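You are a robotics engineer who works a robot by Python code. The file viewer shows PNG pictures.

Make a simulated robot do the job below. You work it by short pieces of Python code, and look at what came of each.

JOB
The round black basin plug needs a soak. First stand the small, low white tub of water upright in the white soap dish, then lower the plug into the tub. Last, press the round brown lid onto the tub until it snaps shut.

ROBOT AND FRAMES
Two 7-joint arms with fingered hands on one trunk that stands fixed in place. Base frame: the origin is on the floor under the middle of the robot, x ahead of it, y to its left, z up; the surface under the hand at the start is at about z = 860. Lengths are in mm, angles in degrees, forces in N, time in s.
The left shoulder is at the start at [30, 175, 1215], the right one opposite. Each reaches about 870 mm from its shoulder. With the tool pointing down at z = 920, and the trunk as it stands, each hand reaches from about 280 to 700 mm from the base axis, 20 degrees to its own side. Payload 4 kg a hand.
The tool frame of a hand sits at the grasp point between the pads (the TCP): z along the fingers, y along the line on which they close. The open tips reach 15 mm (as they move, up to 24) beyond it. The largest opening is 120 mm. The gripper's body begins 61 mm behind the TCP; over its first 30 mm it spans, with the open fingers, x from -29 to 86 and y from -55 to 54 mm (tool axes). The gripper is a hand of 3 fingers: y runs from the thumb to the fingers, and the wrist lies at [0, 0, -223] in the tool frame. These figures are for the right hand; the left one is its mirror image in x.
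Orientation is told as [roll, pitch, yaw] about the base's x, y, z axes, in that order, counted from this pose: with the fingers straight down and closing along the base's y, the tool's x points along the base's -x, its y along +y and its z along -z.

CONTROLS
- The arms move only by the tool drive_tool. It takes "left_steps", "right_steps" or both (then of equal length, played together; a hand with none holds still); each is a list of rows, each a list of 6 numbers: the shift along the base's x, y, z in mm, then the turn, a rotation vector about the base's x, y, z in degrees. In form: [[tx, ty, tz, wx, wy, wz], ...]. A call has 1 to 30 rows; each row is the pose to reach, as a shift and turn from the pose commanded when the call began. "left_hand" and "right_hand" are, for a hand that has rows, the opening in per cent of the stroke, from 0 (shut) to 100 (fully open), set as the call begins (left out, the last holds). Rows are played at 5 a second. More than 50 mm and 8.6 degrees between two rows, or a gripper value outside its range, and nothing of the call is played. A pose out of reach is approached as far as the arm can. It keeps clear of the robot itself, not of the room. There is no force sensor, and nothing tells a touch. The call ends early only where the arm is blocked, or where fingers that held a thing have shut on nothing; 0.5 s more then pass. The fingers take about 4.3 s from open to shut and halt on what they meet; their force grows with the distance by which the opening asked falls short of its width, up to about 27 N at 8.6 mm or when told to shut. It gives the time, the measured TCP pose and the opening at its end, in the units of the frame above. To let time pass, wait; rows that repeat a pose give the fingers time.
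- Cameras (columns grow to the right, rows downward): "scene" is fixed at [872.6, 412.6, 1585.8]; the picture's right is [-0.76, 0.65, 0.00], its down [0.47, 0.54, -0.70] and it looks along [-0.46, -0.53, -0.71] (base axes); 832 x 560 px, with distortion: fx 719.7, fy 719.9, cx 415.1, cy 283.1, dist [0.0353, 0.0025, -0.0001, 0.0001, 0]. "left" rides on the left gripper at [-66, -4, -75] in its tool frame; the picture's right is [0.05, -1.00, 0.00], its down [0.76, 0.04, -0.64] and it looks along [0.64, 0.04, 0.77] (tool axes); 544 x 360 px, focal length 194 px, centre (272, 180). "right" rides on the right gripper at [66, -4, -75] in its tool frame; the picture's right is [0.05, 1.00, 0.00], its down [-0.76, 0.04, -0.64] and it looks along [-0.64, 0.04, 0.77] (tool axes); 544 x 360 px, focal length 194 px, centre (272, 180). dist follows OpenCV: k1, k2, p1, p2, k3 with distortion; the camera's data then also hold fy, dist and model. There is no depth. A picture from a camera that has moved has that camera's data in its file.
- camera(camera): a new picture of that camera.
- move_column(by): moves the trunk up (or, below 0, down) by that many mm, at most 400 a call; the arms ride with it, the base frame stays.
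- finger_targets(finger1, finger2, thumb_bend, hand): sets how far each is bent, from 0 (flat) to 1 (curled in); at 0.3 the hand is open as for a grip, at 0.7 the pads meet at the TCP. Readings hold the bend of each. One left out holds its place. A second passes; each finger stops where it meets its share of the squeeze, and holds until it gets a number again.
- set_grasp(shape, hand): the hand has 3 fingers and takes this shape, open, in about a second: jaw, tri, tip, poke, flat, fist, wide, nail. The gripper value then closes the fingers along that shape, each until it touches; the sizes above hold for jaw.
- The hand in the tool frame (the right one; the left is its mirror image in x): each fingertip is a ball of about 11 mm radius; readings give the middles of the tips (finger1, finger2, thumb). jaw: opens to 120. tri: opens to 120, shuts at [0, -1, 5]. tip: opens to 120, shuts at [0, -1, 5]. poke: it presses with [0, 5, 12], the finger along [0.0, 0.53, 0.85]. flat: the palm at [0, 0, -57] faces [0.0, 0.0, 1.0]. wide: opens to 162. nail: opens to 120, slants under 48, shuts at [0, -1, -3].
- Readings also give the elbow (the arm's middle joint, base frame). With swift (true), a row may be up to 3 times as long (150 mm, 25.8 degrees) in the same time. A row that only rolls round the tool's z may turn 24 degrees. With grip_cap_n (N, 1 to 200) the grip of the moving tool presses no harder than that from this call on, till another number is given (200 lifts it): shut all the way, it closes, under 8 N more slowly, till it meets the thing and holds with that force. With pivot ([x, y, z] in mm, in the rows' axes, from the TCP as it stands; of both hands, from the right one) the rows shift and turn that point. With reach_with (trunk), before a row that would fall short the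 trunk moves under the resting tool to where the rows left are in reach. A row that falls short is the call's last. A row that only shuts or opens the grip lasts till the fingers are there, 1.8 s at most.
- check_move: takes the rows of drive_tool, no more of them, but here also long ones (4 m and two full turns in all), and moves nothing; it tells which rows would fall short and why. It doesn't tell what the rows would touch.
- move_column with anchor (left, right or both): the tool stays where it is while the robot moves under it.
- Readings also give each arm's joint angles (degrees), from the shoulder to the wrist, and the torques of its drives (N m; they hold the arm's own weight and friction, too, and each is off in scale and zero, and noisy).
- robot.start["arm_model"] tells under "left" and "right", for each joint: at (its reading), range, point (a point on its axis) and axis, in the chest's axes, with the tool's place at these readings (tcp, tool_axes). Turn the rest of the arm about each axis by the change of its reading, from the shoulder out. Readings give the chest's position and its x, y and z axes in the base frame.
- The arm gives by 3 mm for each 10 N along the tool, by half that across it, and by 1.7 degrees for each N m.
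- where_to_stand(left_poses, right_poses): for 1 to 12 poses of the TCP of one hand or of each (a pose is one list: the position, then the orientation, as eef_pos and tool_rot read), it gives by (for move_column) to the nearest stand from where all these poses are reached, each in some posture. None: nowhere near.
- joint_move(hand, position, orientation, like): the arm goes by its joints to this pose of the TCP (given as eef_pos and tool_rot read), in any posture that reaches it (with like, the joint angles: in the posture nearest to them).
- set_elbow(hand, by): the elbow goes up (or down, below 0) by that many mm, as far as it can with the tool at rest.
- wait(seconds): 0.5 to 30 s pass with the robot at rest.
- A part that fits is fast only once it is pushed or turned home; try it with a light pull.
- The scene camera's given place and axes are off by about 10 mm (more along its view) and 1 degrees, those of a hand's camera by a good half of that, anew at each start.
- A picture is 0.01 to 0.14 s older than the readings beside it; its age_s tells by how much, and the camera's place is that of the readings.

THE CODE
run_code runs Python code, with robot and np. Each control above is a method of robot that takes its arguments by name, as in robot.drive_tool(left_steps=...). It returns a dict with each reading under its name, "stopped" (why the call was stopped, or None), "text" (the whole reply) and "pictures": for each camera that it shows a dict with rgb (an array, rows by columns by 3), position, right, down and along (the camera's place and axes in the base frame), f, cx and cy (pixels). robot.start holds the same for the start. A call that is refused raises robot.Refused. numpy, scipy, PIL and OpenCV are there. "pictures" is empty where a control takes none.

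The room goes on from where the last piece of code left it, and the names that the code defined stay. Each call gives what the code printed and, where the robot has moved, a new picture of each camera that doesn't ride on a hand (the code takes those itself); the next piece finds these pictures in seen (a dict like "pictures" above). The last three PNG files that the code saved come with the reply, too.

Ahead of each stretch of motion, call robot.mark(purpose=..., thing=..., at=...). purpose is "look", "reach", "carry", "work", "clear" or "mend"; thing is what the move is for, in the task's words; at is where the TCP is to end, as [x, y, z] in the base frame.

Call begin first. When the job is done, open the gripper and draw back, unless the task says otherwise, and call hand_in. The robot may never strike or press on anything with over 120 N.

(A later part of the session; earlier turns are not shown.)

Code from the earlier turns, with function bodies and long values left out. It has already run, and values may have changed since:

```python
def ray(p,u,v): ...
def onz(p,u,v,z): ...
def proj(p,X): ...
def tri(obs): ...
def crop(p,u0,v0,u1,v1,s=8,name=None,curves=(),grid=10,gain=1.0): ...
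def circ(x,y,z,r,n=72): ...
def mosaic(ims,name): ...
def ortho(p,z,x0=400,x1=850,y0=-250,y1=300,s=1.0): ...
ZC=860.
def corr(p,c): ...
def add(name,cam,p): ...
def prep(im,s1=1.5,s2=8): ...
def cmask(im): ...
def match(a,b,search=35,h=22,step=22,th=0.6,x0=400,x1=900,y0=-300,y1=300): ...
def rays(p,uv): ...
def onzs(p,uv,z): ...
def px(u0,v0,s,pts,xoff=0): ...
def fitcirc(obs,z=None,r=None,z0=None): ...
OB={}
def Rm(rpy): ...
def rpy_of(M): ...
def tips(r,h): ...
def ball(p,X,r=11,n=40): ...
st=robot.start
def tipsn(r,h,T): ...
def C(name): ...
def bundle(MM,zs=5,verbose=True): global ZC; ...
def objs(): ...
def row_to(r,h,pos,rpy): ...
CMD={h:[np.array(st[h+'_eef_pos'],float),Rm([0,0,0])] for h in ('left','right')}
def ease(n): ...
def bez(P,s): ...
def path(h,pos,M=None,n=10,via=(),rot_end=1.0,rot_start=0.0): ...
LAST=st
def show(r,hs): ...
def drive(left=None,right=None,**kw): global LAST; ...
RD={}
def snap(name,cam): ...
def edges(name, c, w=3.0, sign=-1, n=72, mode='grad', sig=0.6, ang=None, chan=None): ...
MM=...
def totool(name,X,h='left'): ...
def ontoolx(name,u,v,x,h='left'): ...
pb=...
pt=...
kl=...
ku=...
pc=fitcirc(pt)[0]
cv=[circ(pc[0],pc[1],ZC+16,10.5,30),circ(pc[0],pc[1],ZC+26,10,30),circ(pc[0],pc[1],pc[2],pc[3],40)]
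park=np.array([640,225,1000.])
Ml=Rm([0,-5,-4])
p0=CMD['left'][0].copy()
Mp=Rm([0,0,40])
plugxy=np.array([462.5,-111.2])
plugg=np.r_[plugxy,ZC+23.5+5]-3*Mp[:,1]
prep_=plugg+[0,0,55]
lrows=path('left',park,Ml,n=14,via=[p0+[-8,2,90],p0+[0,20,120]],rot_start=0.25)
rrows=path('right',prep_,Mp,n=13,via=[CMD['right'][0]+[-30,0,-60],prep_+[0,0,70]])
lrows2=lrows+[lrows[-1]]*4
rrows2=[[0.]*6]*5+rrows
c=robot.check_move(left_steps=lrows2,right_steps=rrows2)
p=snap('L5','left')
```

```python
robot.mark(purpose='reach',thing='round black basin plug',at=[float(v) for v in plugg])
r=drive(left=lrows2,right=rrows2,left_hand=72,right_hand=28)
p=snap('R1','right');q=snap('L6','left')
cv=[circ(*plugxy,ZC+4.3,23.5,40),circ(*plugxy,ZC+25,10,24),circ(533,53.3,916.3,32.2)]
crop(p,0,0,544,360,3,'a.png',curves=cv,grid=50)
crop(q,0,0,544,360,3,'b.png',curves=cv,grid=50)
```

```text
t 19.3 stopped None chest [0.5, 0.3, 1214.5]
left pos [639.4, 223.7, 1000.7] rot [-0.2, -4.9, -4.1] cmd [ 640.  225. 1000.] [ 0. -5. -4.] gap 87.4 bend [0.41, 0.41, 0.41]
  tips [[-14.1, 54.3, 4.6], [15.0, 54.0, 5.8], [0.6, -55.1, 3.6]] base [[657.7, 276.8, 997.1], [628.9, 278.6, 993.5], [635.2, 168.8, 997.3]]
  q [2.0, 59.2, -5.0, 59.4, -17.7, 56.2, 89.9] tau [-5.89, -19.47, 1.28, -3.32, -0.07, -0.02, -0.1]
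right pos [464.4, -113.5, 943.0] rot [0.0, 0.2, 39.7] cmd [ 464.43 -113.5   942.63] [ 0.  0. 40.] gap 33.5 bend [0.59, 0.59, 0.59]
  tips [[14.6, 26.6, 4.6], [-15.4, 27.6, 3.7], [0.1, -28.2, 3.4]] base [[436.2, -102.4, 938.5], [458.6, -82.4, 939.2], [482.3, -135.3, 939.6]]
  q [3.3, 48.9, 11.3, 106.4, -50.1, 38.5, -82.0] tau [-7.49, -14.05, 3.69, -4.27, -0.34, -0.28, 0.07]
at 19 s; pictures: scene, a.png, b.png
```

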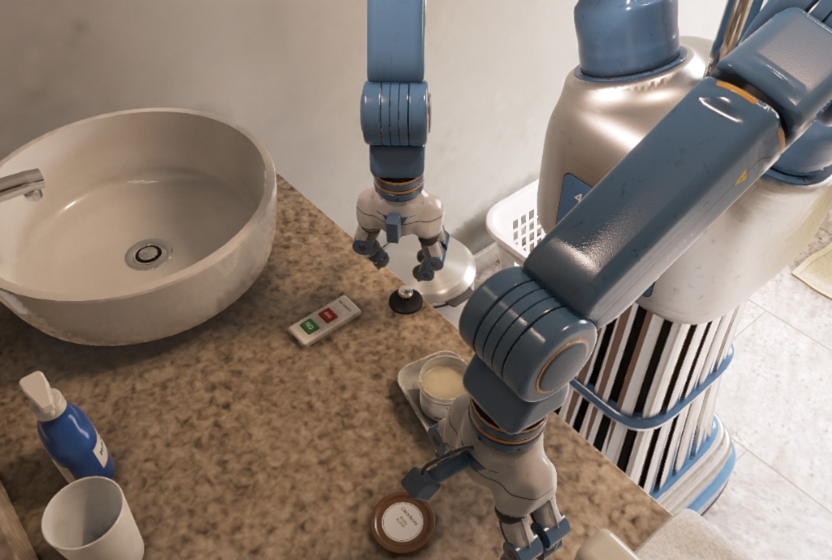

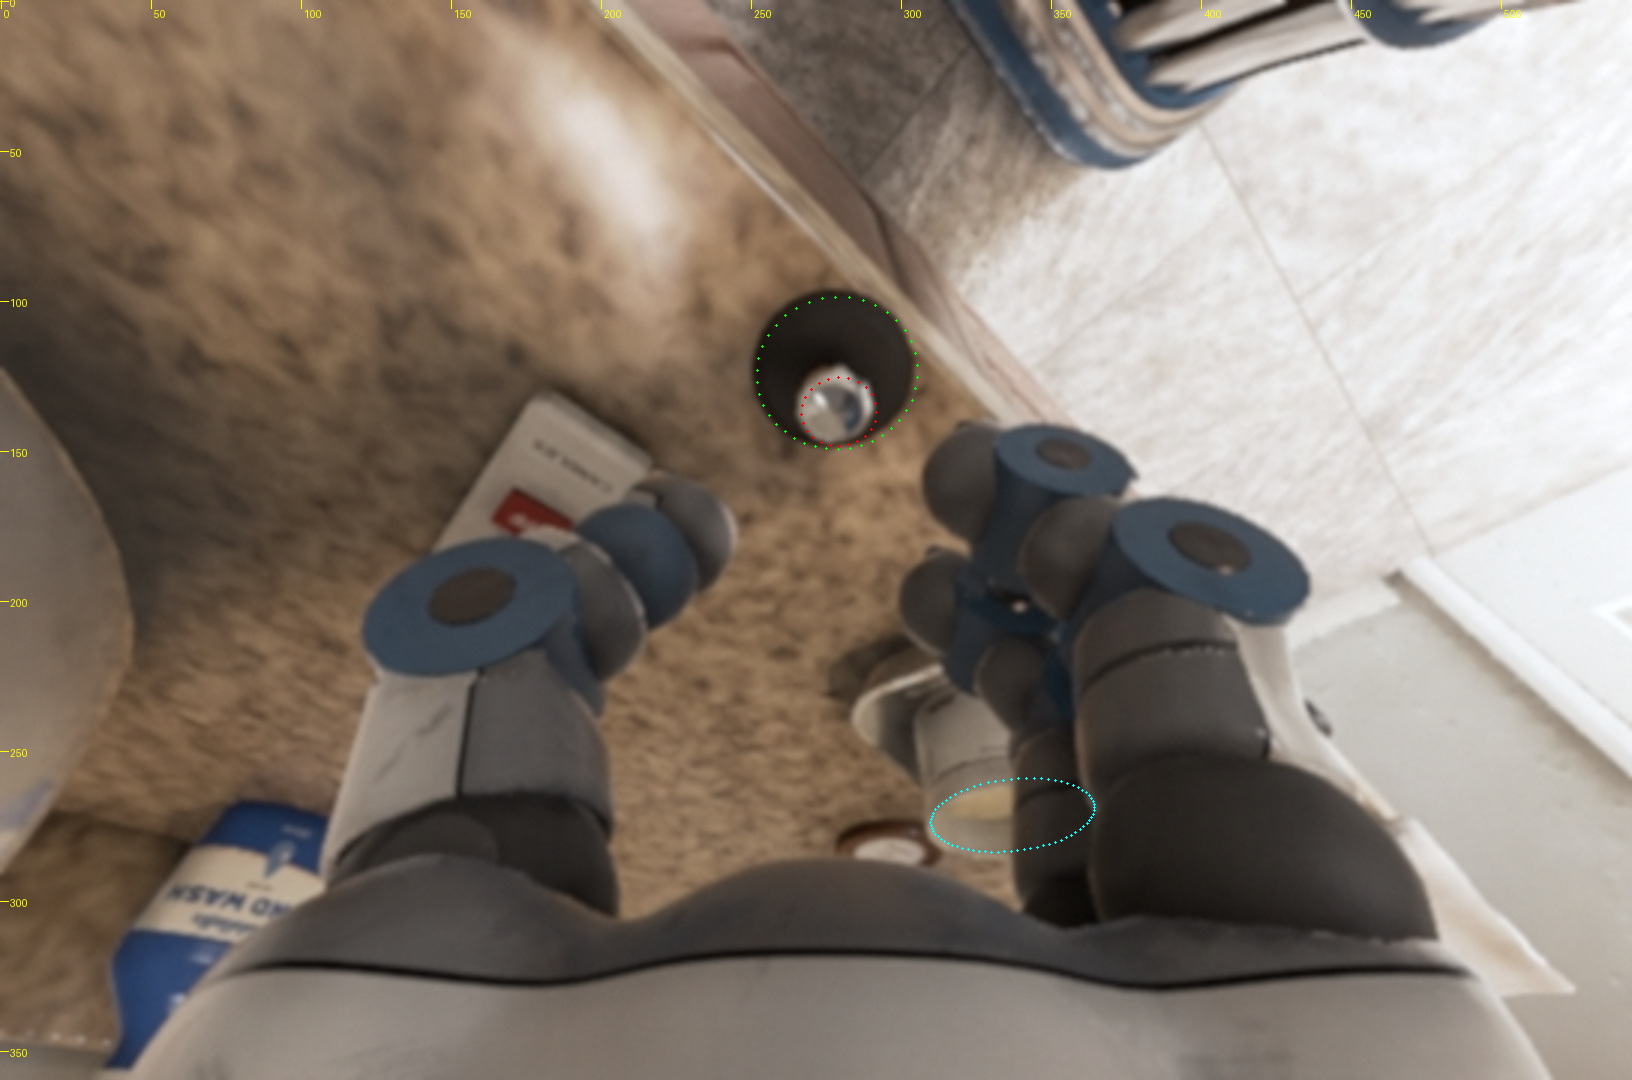

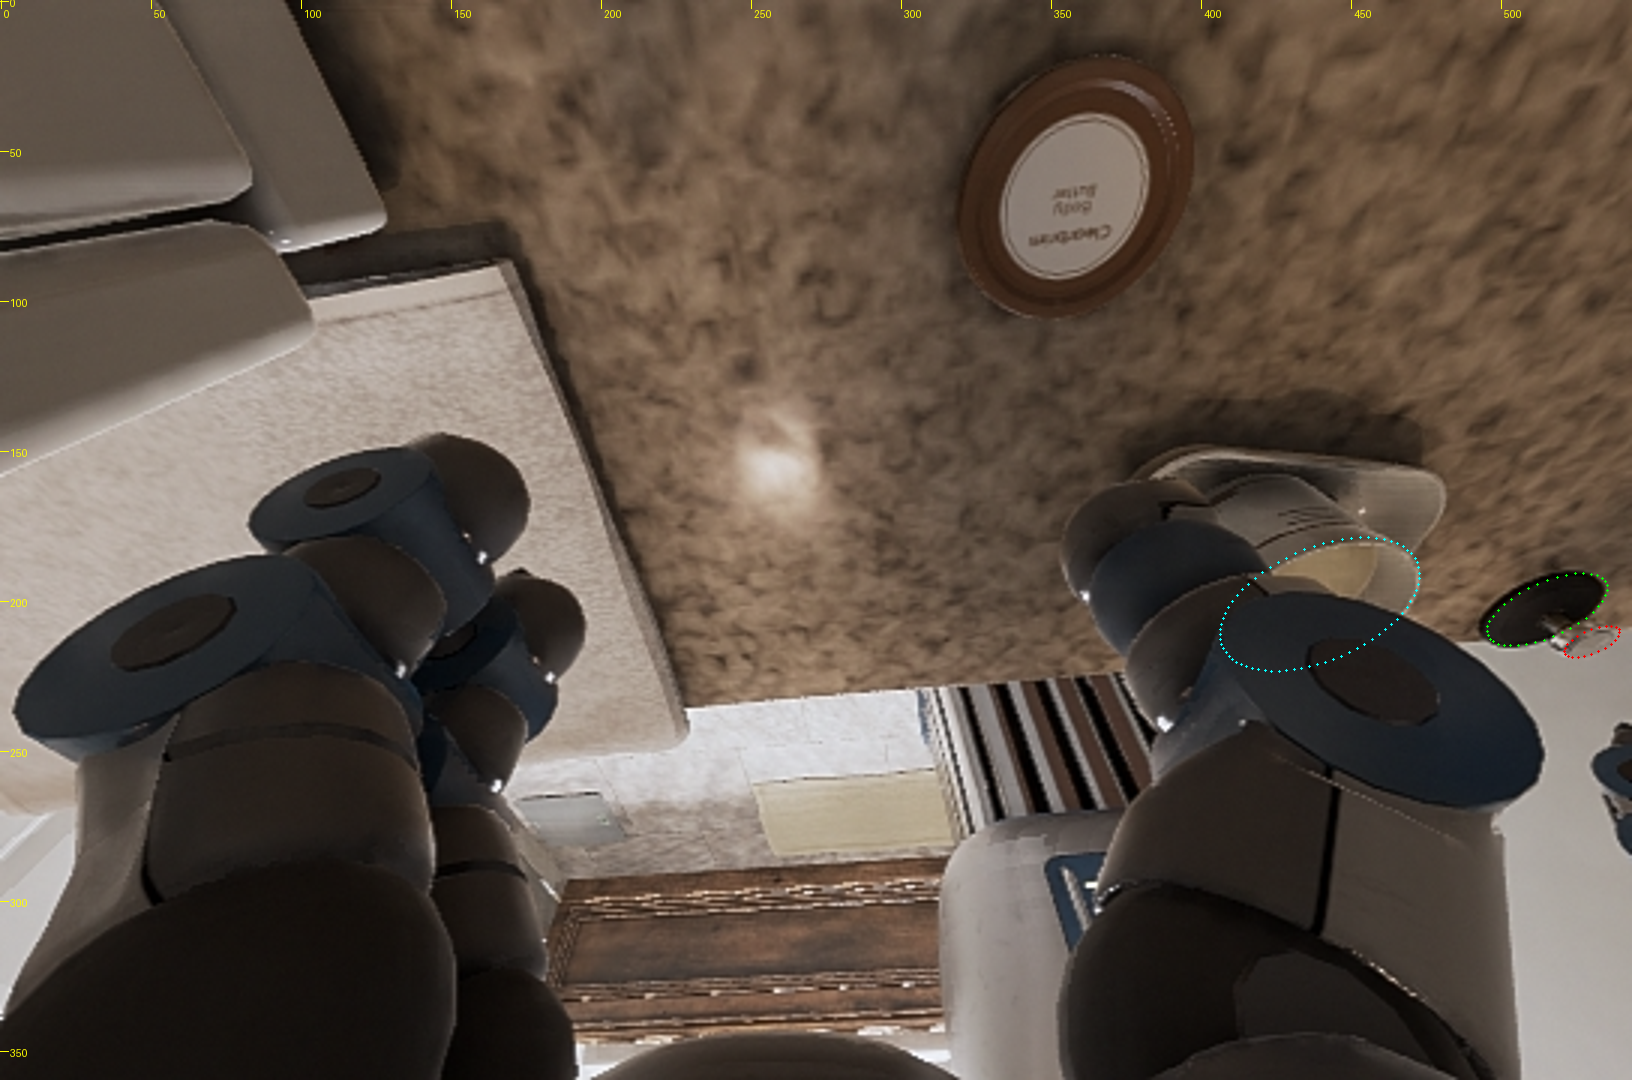

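```python
add('S5','scene',seen['scene'])
for a,b in [('S0','R1'),('S0','L6')]:
    m=match(a,b,search=8,h=16,step=20,x1=760);print(a,b,len(m),np.median([x[6] for x in m],0));MM+=m
bundle(MM)
print('plug',fitcirc(pb,z=ZC),fitcirc(pt),fitcirc(kl),fitcirc(ku))
print('box',tri([(C('S0'),605,529),(C('L6'),104,110)]))
cs=C('S5');cr=C('R1')
B=lambda c:[ball(c,X,rr) for X,rr in zip(tips(LAST,'right'),(10.5,10.5,11.8))]
mosaic([crop(cs,345,210,455,320,8,gain=1.5,curves=B(cs)),crop(cs,390,335,480,435,8,gain=1.2,curves=[circ(533,53.3,916.3,31.5,36)])],'a.png')
crop(cr,110,90,450,280,5,'b.png',curves=B(cr),gain=1.5,grid=20)
print([ontoolx('R1',u,v,x,'right') for (u,v),x in zip([(354.5,151),(402.7,182),(156.8,198.3),(321.5,141),(311,182.5)],(25,26.5,13,20,-10))])
```

```text
S0 R1 81 [ 1.54 -0.57  0.  ]
S0 L6 85 [-1.23  0.95  0.  ]
scene [  6.    -3.98 -18.74  -0.61  -1.42  -0.15] [0.9  0.48 0.96 0.02 0.06 0.06]
left [ 3.41 -4.31  5.47 -0.41 -0.11  0.09] [0.32 0.26 0.39 0.07 0.07 0.08]
right [-0.61 -2.45 -8.2  -0.11 -0.21 -0.07] [0.35 0.3  0.46 0.09 0.1  0.09]
ZC 859.1888774914488 0.4677817436102905
{'L0': array([ 0.61,  0.3 ,  0.22, -0.04,  0.11,  0.05]), 'R0': array([-0.02,  0.49, -0.23, -0.09,  0.  , -0.02]), 'L1': array([-0.27,  0.32, -0.18, -0.06, -0.02,  0.03]), 'L2': array([ 0.11, -0.46,  0.3 ,  0.07, -0.04,  0.06]), 'L3': array([-0.13, -0.13,  0.18,  0.02, -0.04, -0.03]), 'L4': array([-0.17,  0.68,  0.38, -0.08,  0.01, -0.11]), 'L6': array([ 0.56, -0.48, -0.64,  0.03,  0.03, -0.03]), 'R1': array([0.53, 0.1 , 0.38, 0.03, 0.03, 0.06])}
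S0 L0 124 med 0.06
S0 R0 344 med 0.08
L0 R0 77 med 0.08
S0 L1 89 med 0.08
R0 L1 74 med 0.11
S0 L2 31 med 0.16
S0 L3 34 med 0.08
S0 L4 28 med 0.13
S0 R1 81 med 0.11
S0 L6 85 med 0.06
[array([-0.33,  0.23,  0.1 ,  0.4 ,  0.5 ]), array([-0.16, -0.02, -0.32,  0.01, -0.2 ]), array([-0.44,  0.1 ,  0.16,  0.15]), array([-0.24,  0.09, -0.26, -0.17]), array([-0.09, -0.17, -0.12,  0.79]), array([-0.07, -0.13,  0.22,  0.5 ])]
plug (array([ 462.45, -112.25,  859.19,   23.45]), np.float64(0.38)) (array([ 462.72, -111.86,  863.53,   23.51]), np.float64(0.28)) (array([ 462.73, -111.16,  879.57,   10.53]), np.float64(0.28)) (array([ 463.05, -110.64,  884.93,    9.54]), np.float64(0.25))
box (array([ 638.8 ,  299.86, 1011.45]), [np.float64(52.17719678654586), np.float64(52.17719678654591)])
[array([25.  , 37.06,  0.33]), array([ 26.5 ,  47.72, -23.83]), array([ 13.  , -50.08, -25.04]), array([20.  , 25.36, 18.11]), array([-10.  ,  24.63,  16.37])]
at 19 s; pictures: a.png, b.png
```

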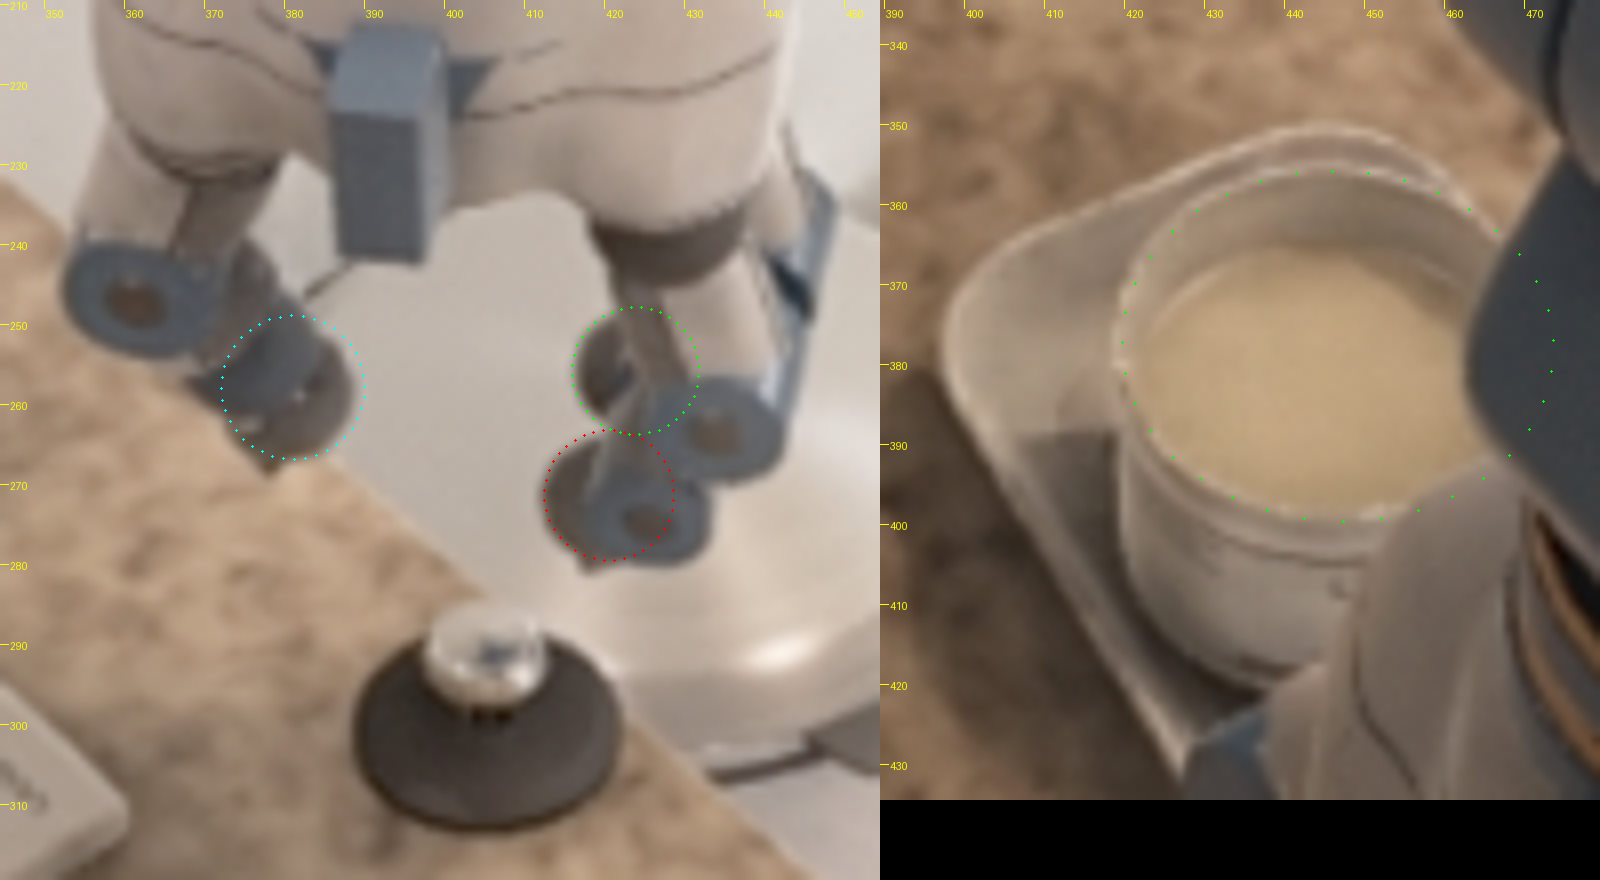

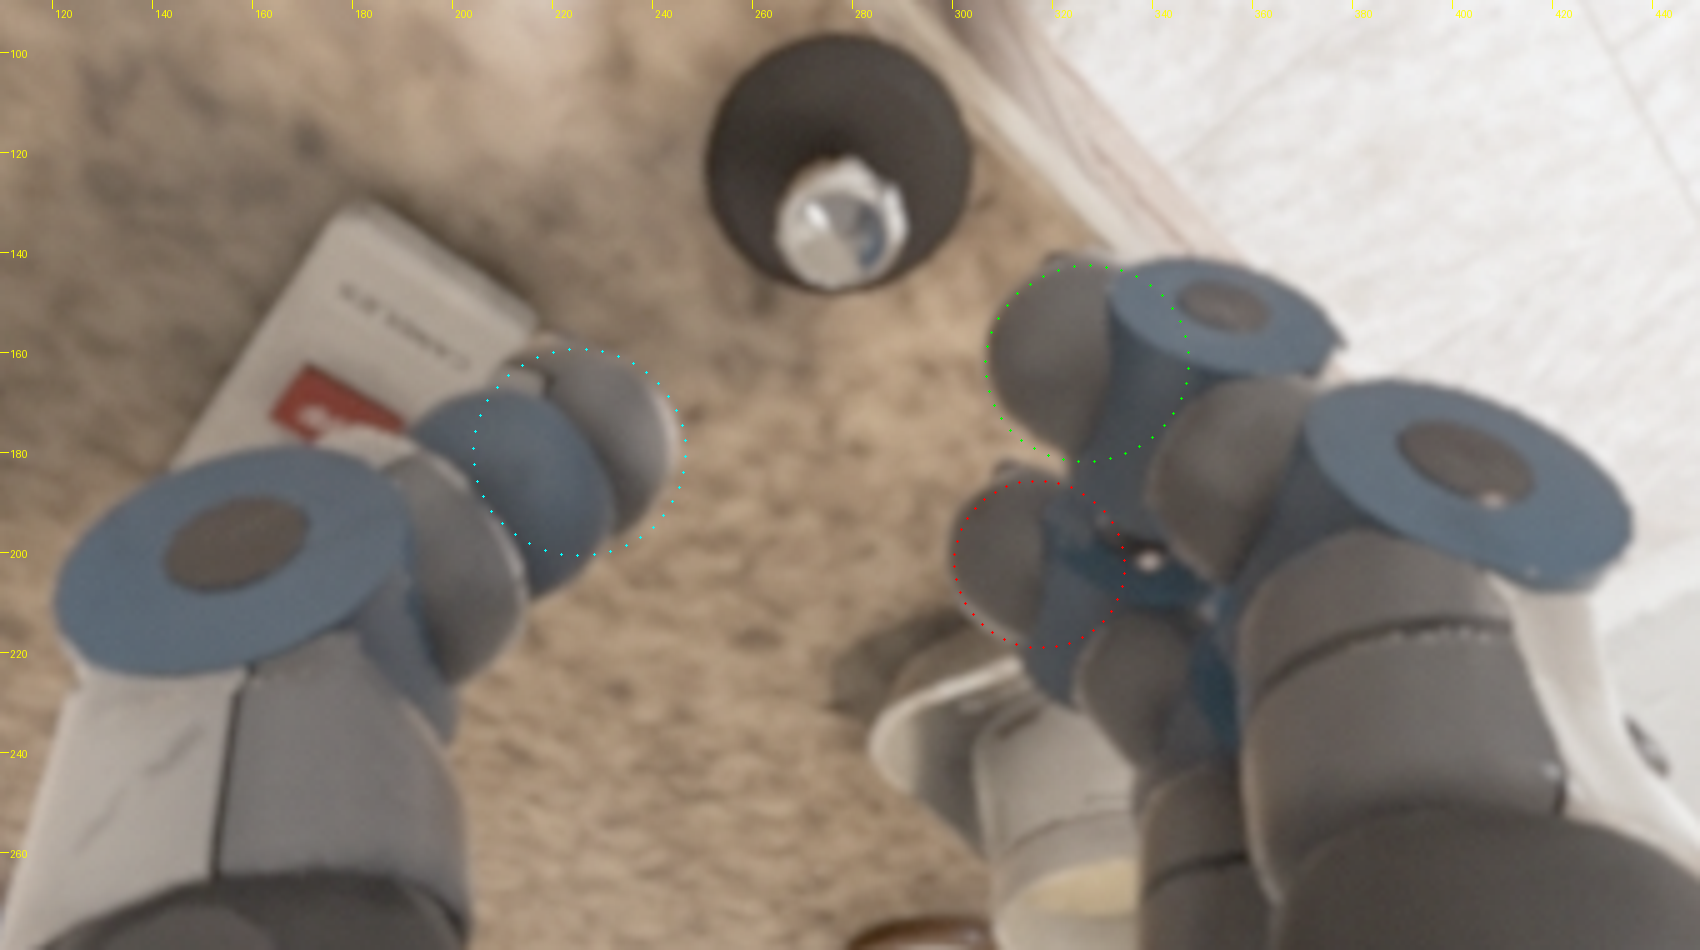

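```python
plugxy=np.array([462.7,-111.6])
plugg=np.r_[plugxy,ZC+29.3]-3*Mp[:,1]
robot.mark(purpose='reach',thing='round black basin plug',at=[float(v) for v in plugg])
r=drive(right=path('right',plugg,n=7))
r=drive(right=[[0]*6]*2,right_hand=0,grip_cap_n=6)
p=snap('R2','right');q=snap('L7','left');cs=snap('S6','scene')
cv=[circ(*plugxy,ZC+4.3,23.5,40),circ(*plugxy,ZC+25,10,24)]
crop(p,150,80,410,260,6,'a.png',curves=cv,grid=20,gain=1.6)
mosaic([crop(cs,355,240,455,330,9,gain=1.5,curves=cv),crop(q,474,170,544,260,9,gain=1.5,curves=cv)],'b.png')
```

```text
t 21.1 stopped None chest [0.5, 0.3, 1214.5]
right pos [464.4, -112.5, 888.9] rot [0.0, 0.2, 39.7] cmd [ 464.63 -113.9   888.49] [ 0.  0. 40.] gap 33.5 bend [0.59, 0.59, 0.59]
  tips [[14.6, 26.6, 4.6], [-15.4, 27.6, 3.7], [0.1, -28.2, 3.4]] base [[436.2, -101.4, 884.4], [458.6, -81.4, 885.1], [482.3, -134.3, 885.5]]
  q [2.8, 56.1, 7.3, 104.0, -54.2, 33.0, -78.9] tau [-7.96, -15.75, 3.46, -3.57, -0.33, -0.21, 0.09]
t 22.9 stopped None chest [0.5, 0.3, 1214.5]
right pos [464.5, -112.5, 889.1] rot [0.0, 0.2, 39.7] cmd [ 464.63 -113.9   888.49] [ 0.  0. 40.] gap 8.0 bend [0.66, 0.66, 0.69]
  tips [[15.9, 16.9, 5.1], [-16.2, 16.7, 5.1], [-0.4, -13.7, 2.6]] base [[441.5, -109.7, 884.1], [466.3, -89.3, 883.9], [473.6, -122.8, 886.5]]
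  q [2.8, 56.0, 7.3, 104.0, -54.2, 33.0, -78.9] tau [-7.8, -15.28, 3.73, -3.63, -0.29, -0.14, 0.04]
at 23 s; pictures: scene, a.png, b.png
```

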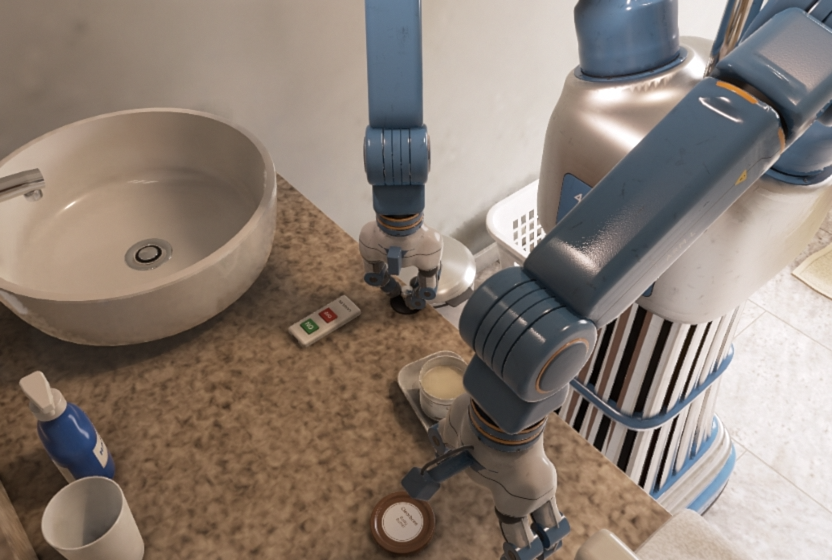

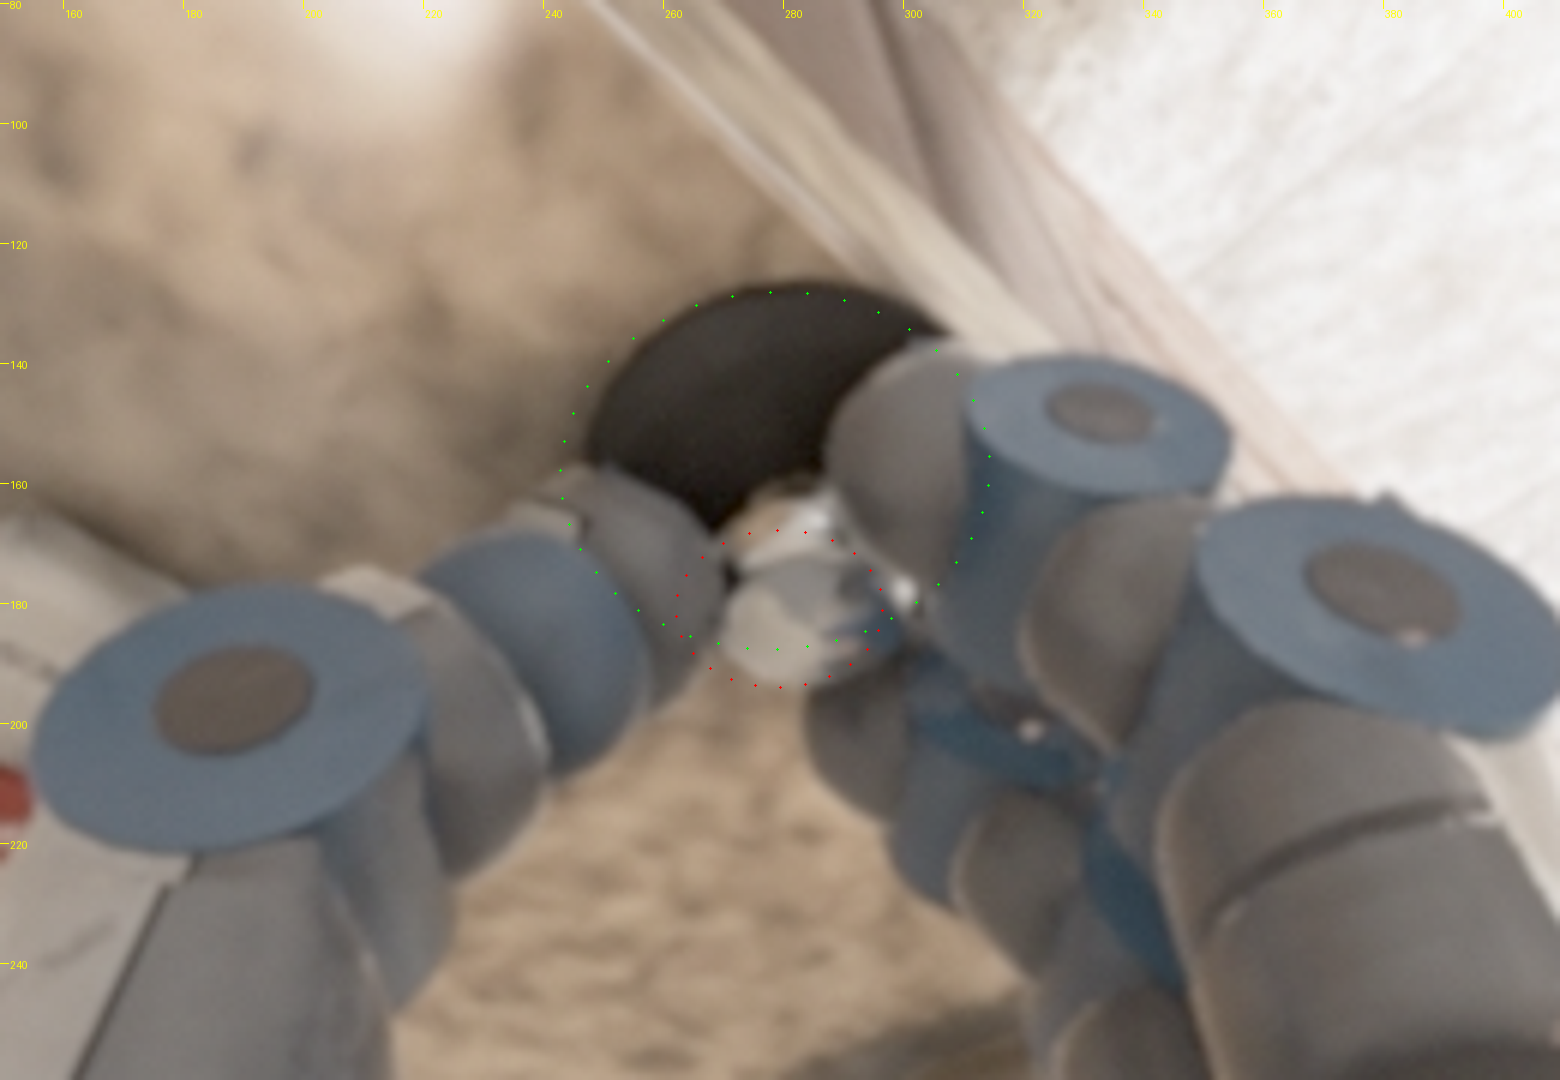

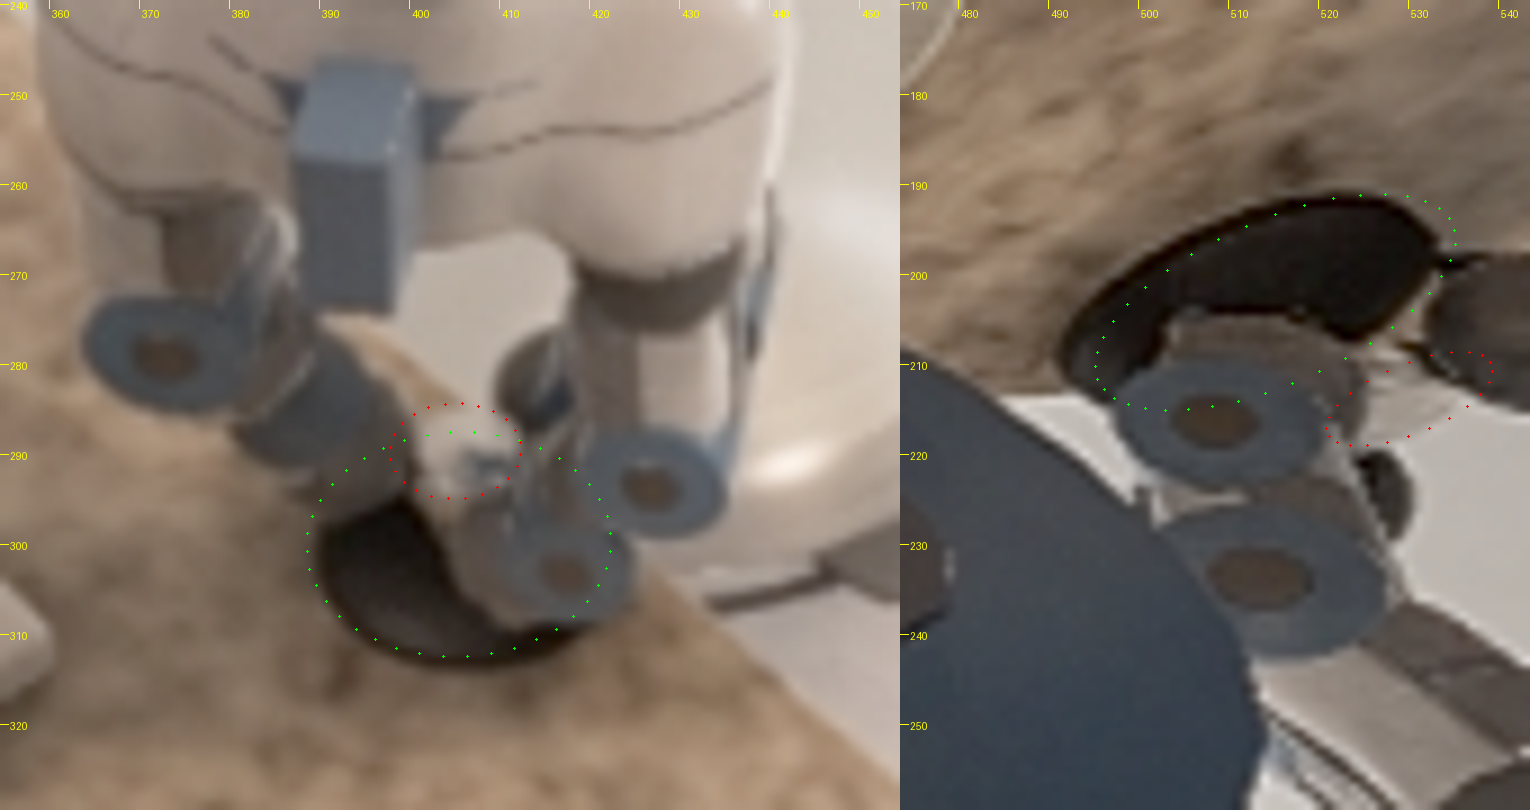

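```python
m=match('S0','L5',search=8,h=16,step=20);MM+=m;bundle(MM,verbose=False)
rimS=edges('S5',(533,53.3,916.3,31.5),w=2,mode='max',ang=np.arange(-130,60,8))
rimL=edges('L5',(533,53.5,916.3,31.5),w=1.5,mode='max',ang=np.r_[np.arange(-90,50,8),np.arange(130,240,8)])
tc=fitcirc([('L5',rimL),('S5',rimS)],z0=916);print('tub',tc);tc=tc[0]
pe=[('R2',px(150,80,6,[(590,440),(625,365),(700,310),(800,287),(900,310)])),('L7',px(474,170,9,[(1360,198),(1420,215),(1437,245),(1410,295),(1360,335)],900)),('S6',px(355,240,9,[(320,540),(335,595),(390,642),(470,657)]))]
pp=fitcirc(pe,z=ZC+4.3,r=23.5);print('plug',pp,totool('R2',pp[0][:3],'right'))
off=totool('R2',pp[0][:3],'right')
over=np.r_[tc[:2],tc[2]+30+12]-off[0]*Mp[:,0]-off[1]*Mp[:,1]
p0=CMD['right'][0].copy()
rows=path('right',over,n=16,via=[p0+[8,0,85],over+[-10,-30,35]])
X=np.array(rows)[:,:3]+p0;print([(round(np.linalg.norm(x[:2]-over[:2])),round(x[2]-30-tc[2])) for x in X])
print(robot.check_move(right_steps=rows)['text'])
assert abs(off[0])<3 and 2<off[1]<8 and abs(tc[0]-533)<2 and abs(tc[2]-916.5)<2
robot.mark(purpose='carry',thing='round black basin plug',at=[float(v) for v in over-[0,0,30]])
r=drive(right=rows)
p=snap('R3','right');q=snap('L8','left');cs=snap('S7','scene')
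cv=[circ(*tc,48),circ(tc[0],tc[1],tc[2]+12+4.3,23.5,40)]
crop(p,150,70,410,250,6,'a.png',curves=cv,grid=20,gain=1.4)
mosaic([crop(cs,390,290,490,430,7,gain=1.3,curves=cv),crop(q,400,140,544,320,5,gain=1.5,curves=cv)],'b.png')
```

```text
tub (array([533.81,  53.09, 918.64,  30.99]), np.float64(0.35))
plug (array([ 461.19, -109.88,  863.53,   23.5 ]), np.float64(0.51)) [ 0.78  4.13 25.57]
[(179, -58), (179, -52), (176, -41), (171, -29), (161, -15), (147, -1), (129, 10), (108, 18), (87, 24), (66, 27), (47, 28), (29, 26), (16, 22), (7, 18), (2, 14), (0, 12)]
every row is in reach
right fingertips at the last pose, as now bent (base frame): [[513.0, 54.0, 956.0], [538.0, 74.0, 956.0], [545.0, 40.0, 958.0]]
Traceback (most recent call last):
  File "code21", line 14, in <module>
    assert abs(off[0])<3 and 2<off[1]<8 and abs(tc[0]-533)<2 and abs(tc[2]-916.5)<2
           ^^^^^^^^^^^^^^^^^^^^^^^^^^^^^^^^^^^^^^^^^^^^^^^^^^^^^^^^^^^^^^^^^^^^^^^^
AssertionError
at 23 s; pictures: scene
```

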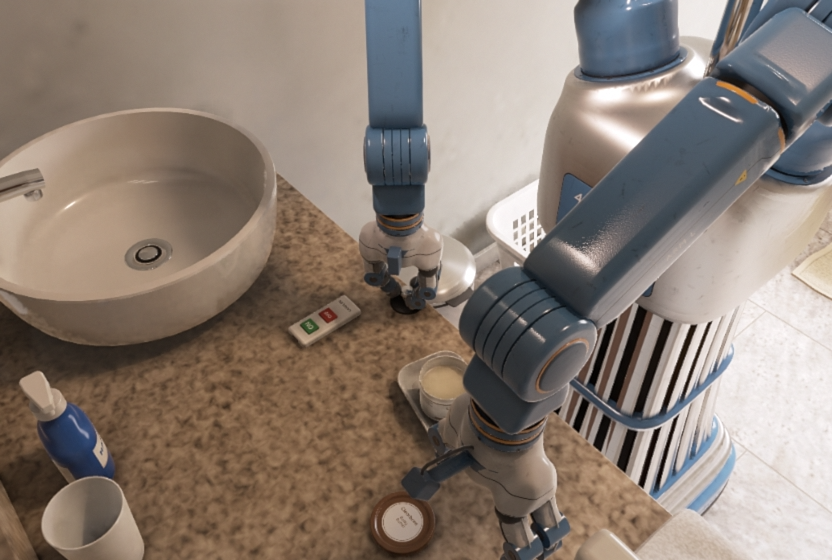

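```python
print(fitcirc(OB['tubrim']),ZC)
print(fitcirc([('L5',rimL)],r=31.45,z0=916),fitcirc([('S5',rimS)],z=917),fitcirc([('S5',rimS)],z=918.5))
cv=[circ(533.2,53.1,917,31.45,36),circ(*tc,36)]
mosaic([crop(C('L5'),178,110,350,275,5,curves=cv,gain=1.4),crop(C('S5'),410,345,480,410,12,curves=cv)],'a.png')
mosaic([crop(C('L6'),410,160,485,225,11,curves=cv,gain=1.4),crop(C('R1'),295,240,355,300,12,curves=cv,gain=1.3)],'b.png')
```

```text
(array([734.06,  13.23, 907.98,  31.46]), np.float64(0.18)) 859.2343083006305
(array([533.65,  52.99, 917.77,  31.45]), np.float64(0.24)) (array([532.4 ,  52.77, 917.  ,  31.25]), np.float64(0.26)) (array([533.15,  53.58, 918.5 ,  31.18]), np.float64(0.26))
at 23 s; pictures: a.png, b.png
```

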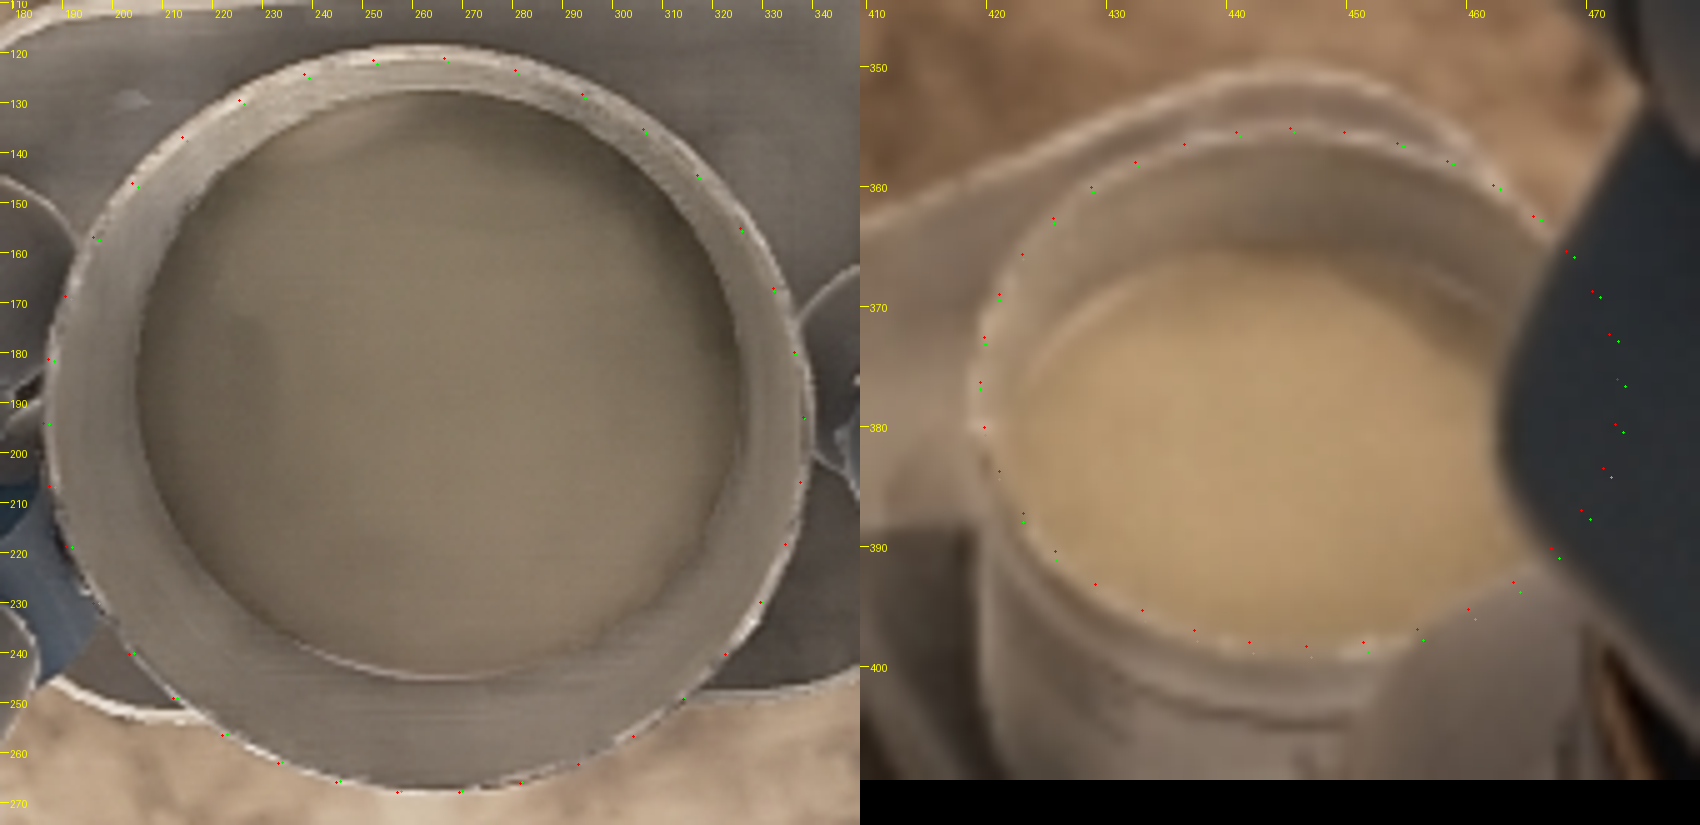

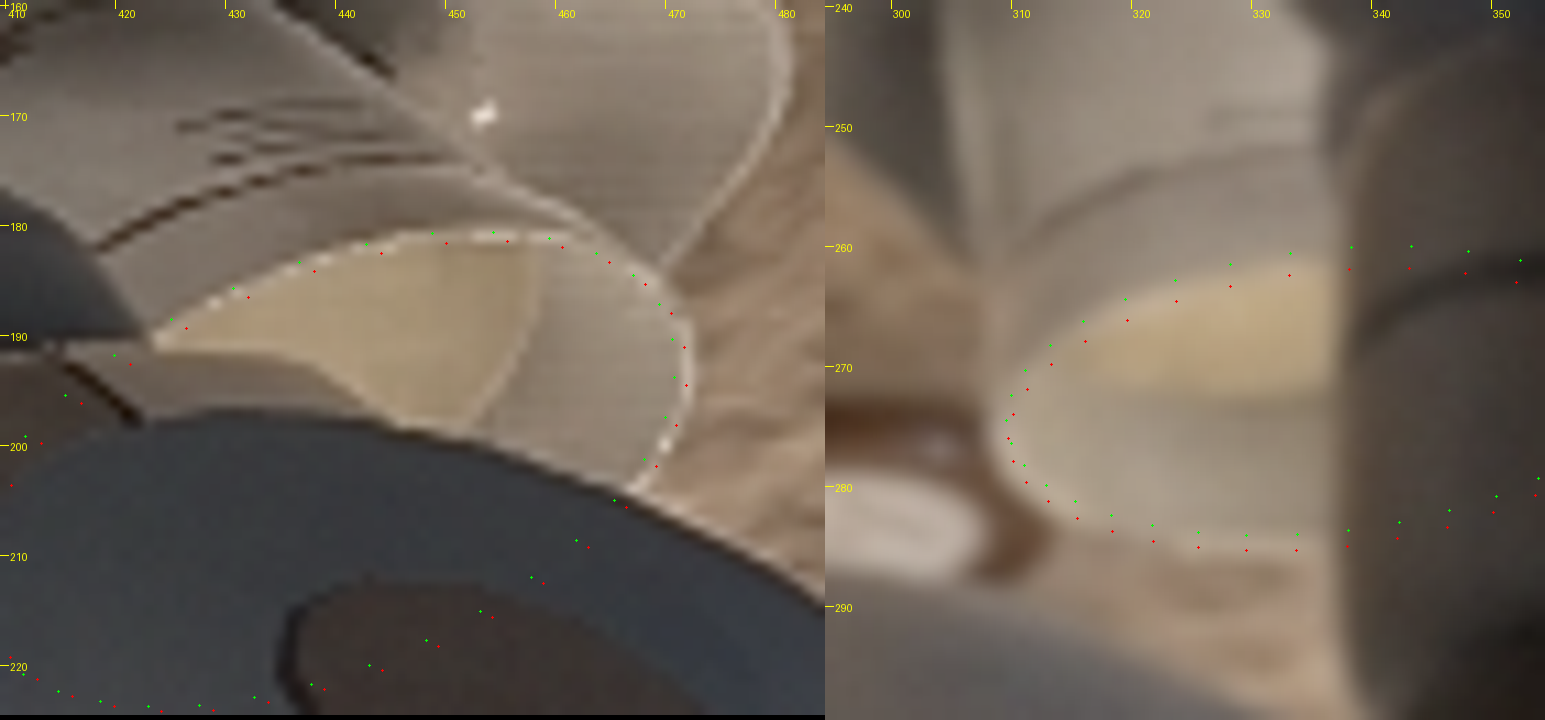

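```python
tc=np.array([533.5,53.0,917.7,31.5])
over=np.r_[tc[:2],tc[2]+30+8]-0.5*Mp[:,0]-4.8*Mp[:,1]
p0=CMD['right'][0].copy()
rows=path('right',over,n=16,via=[p0+[8,0,85],over+[-8,-22,38]])
X=np.array(rows)[:,:3]+p0;print([(round(np.linalg.norm(x[:2]-over[:2])),round(x[2]-30-tc[2])) for x in X])
robot.mark(purpose='carry',thing='round black basin plug',at=[float(v) for v in over-[0,0,26]])
r=drive(right=rows)
p=snap('R3','right');q=snap('L8','left');cs=snap('S7','scene')
cv=[circ(*tc,48),circ(tc[0],tc[1],tc[2]+8+4.3,23.5,40)]
crop(p,150,70,410,250,6,'a.png',curves=cv,grid=20,gain=1.4)
mosaic([crop(cs,390,290,490,430,7,gain=1.3,curves=cv),crop(q,400,140,544,320,5,gain=1.5,curves=cv)],'b.png')
```

```text
[(179, -57), (178, -51), (176, -41), (170, -28), (160, -14), (145, -1), (127, 9), (107, 18), (85, 23), (64, 26), (45, 26), (28, 24), (15, 20), (6, 14), (1, 10), (0, 8)]
t 26.6 stopped None chest [0.5, 0.3, 1214.5]
right pos [536.0, 50.5, 954.4] rot [0.0, 0.2, 39.7] cmd [536.97  49.64 955.7 ] [ 0.  0. 40.] gap 8.4 bend [0.66, 0.66, 0.68]
  tips [[15.9, 16.9, 5.1], [-16.2, 16.7, 5.1], [-0.4, -13.7, 2.6]] base [[513.0, 53.3, 949.4], [537.8, 73.7, 949.2], [545.1, 40.2, 951.8]]
  q [-11.9, 67.7, 16.5, 73.5, -42.7, 55.8, -80.9] tau [-8.31, -17.77, 4.48, -5.57, -0.23, -0.1, 0.05]
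at 27 s; pictures: scene, a.png, b.png
```

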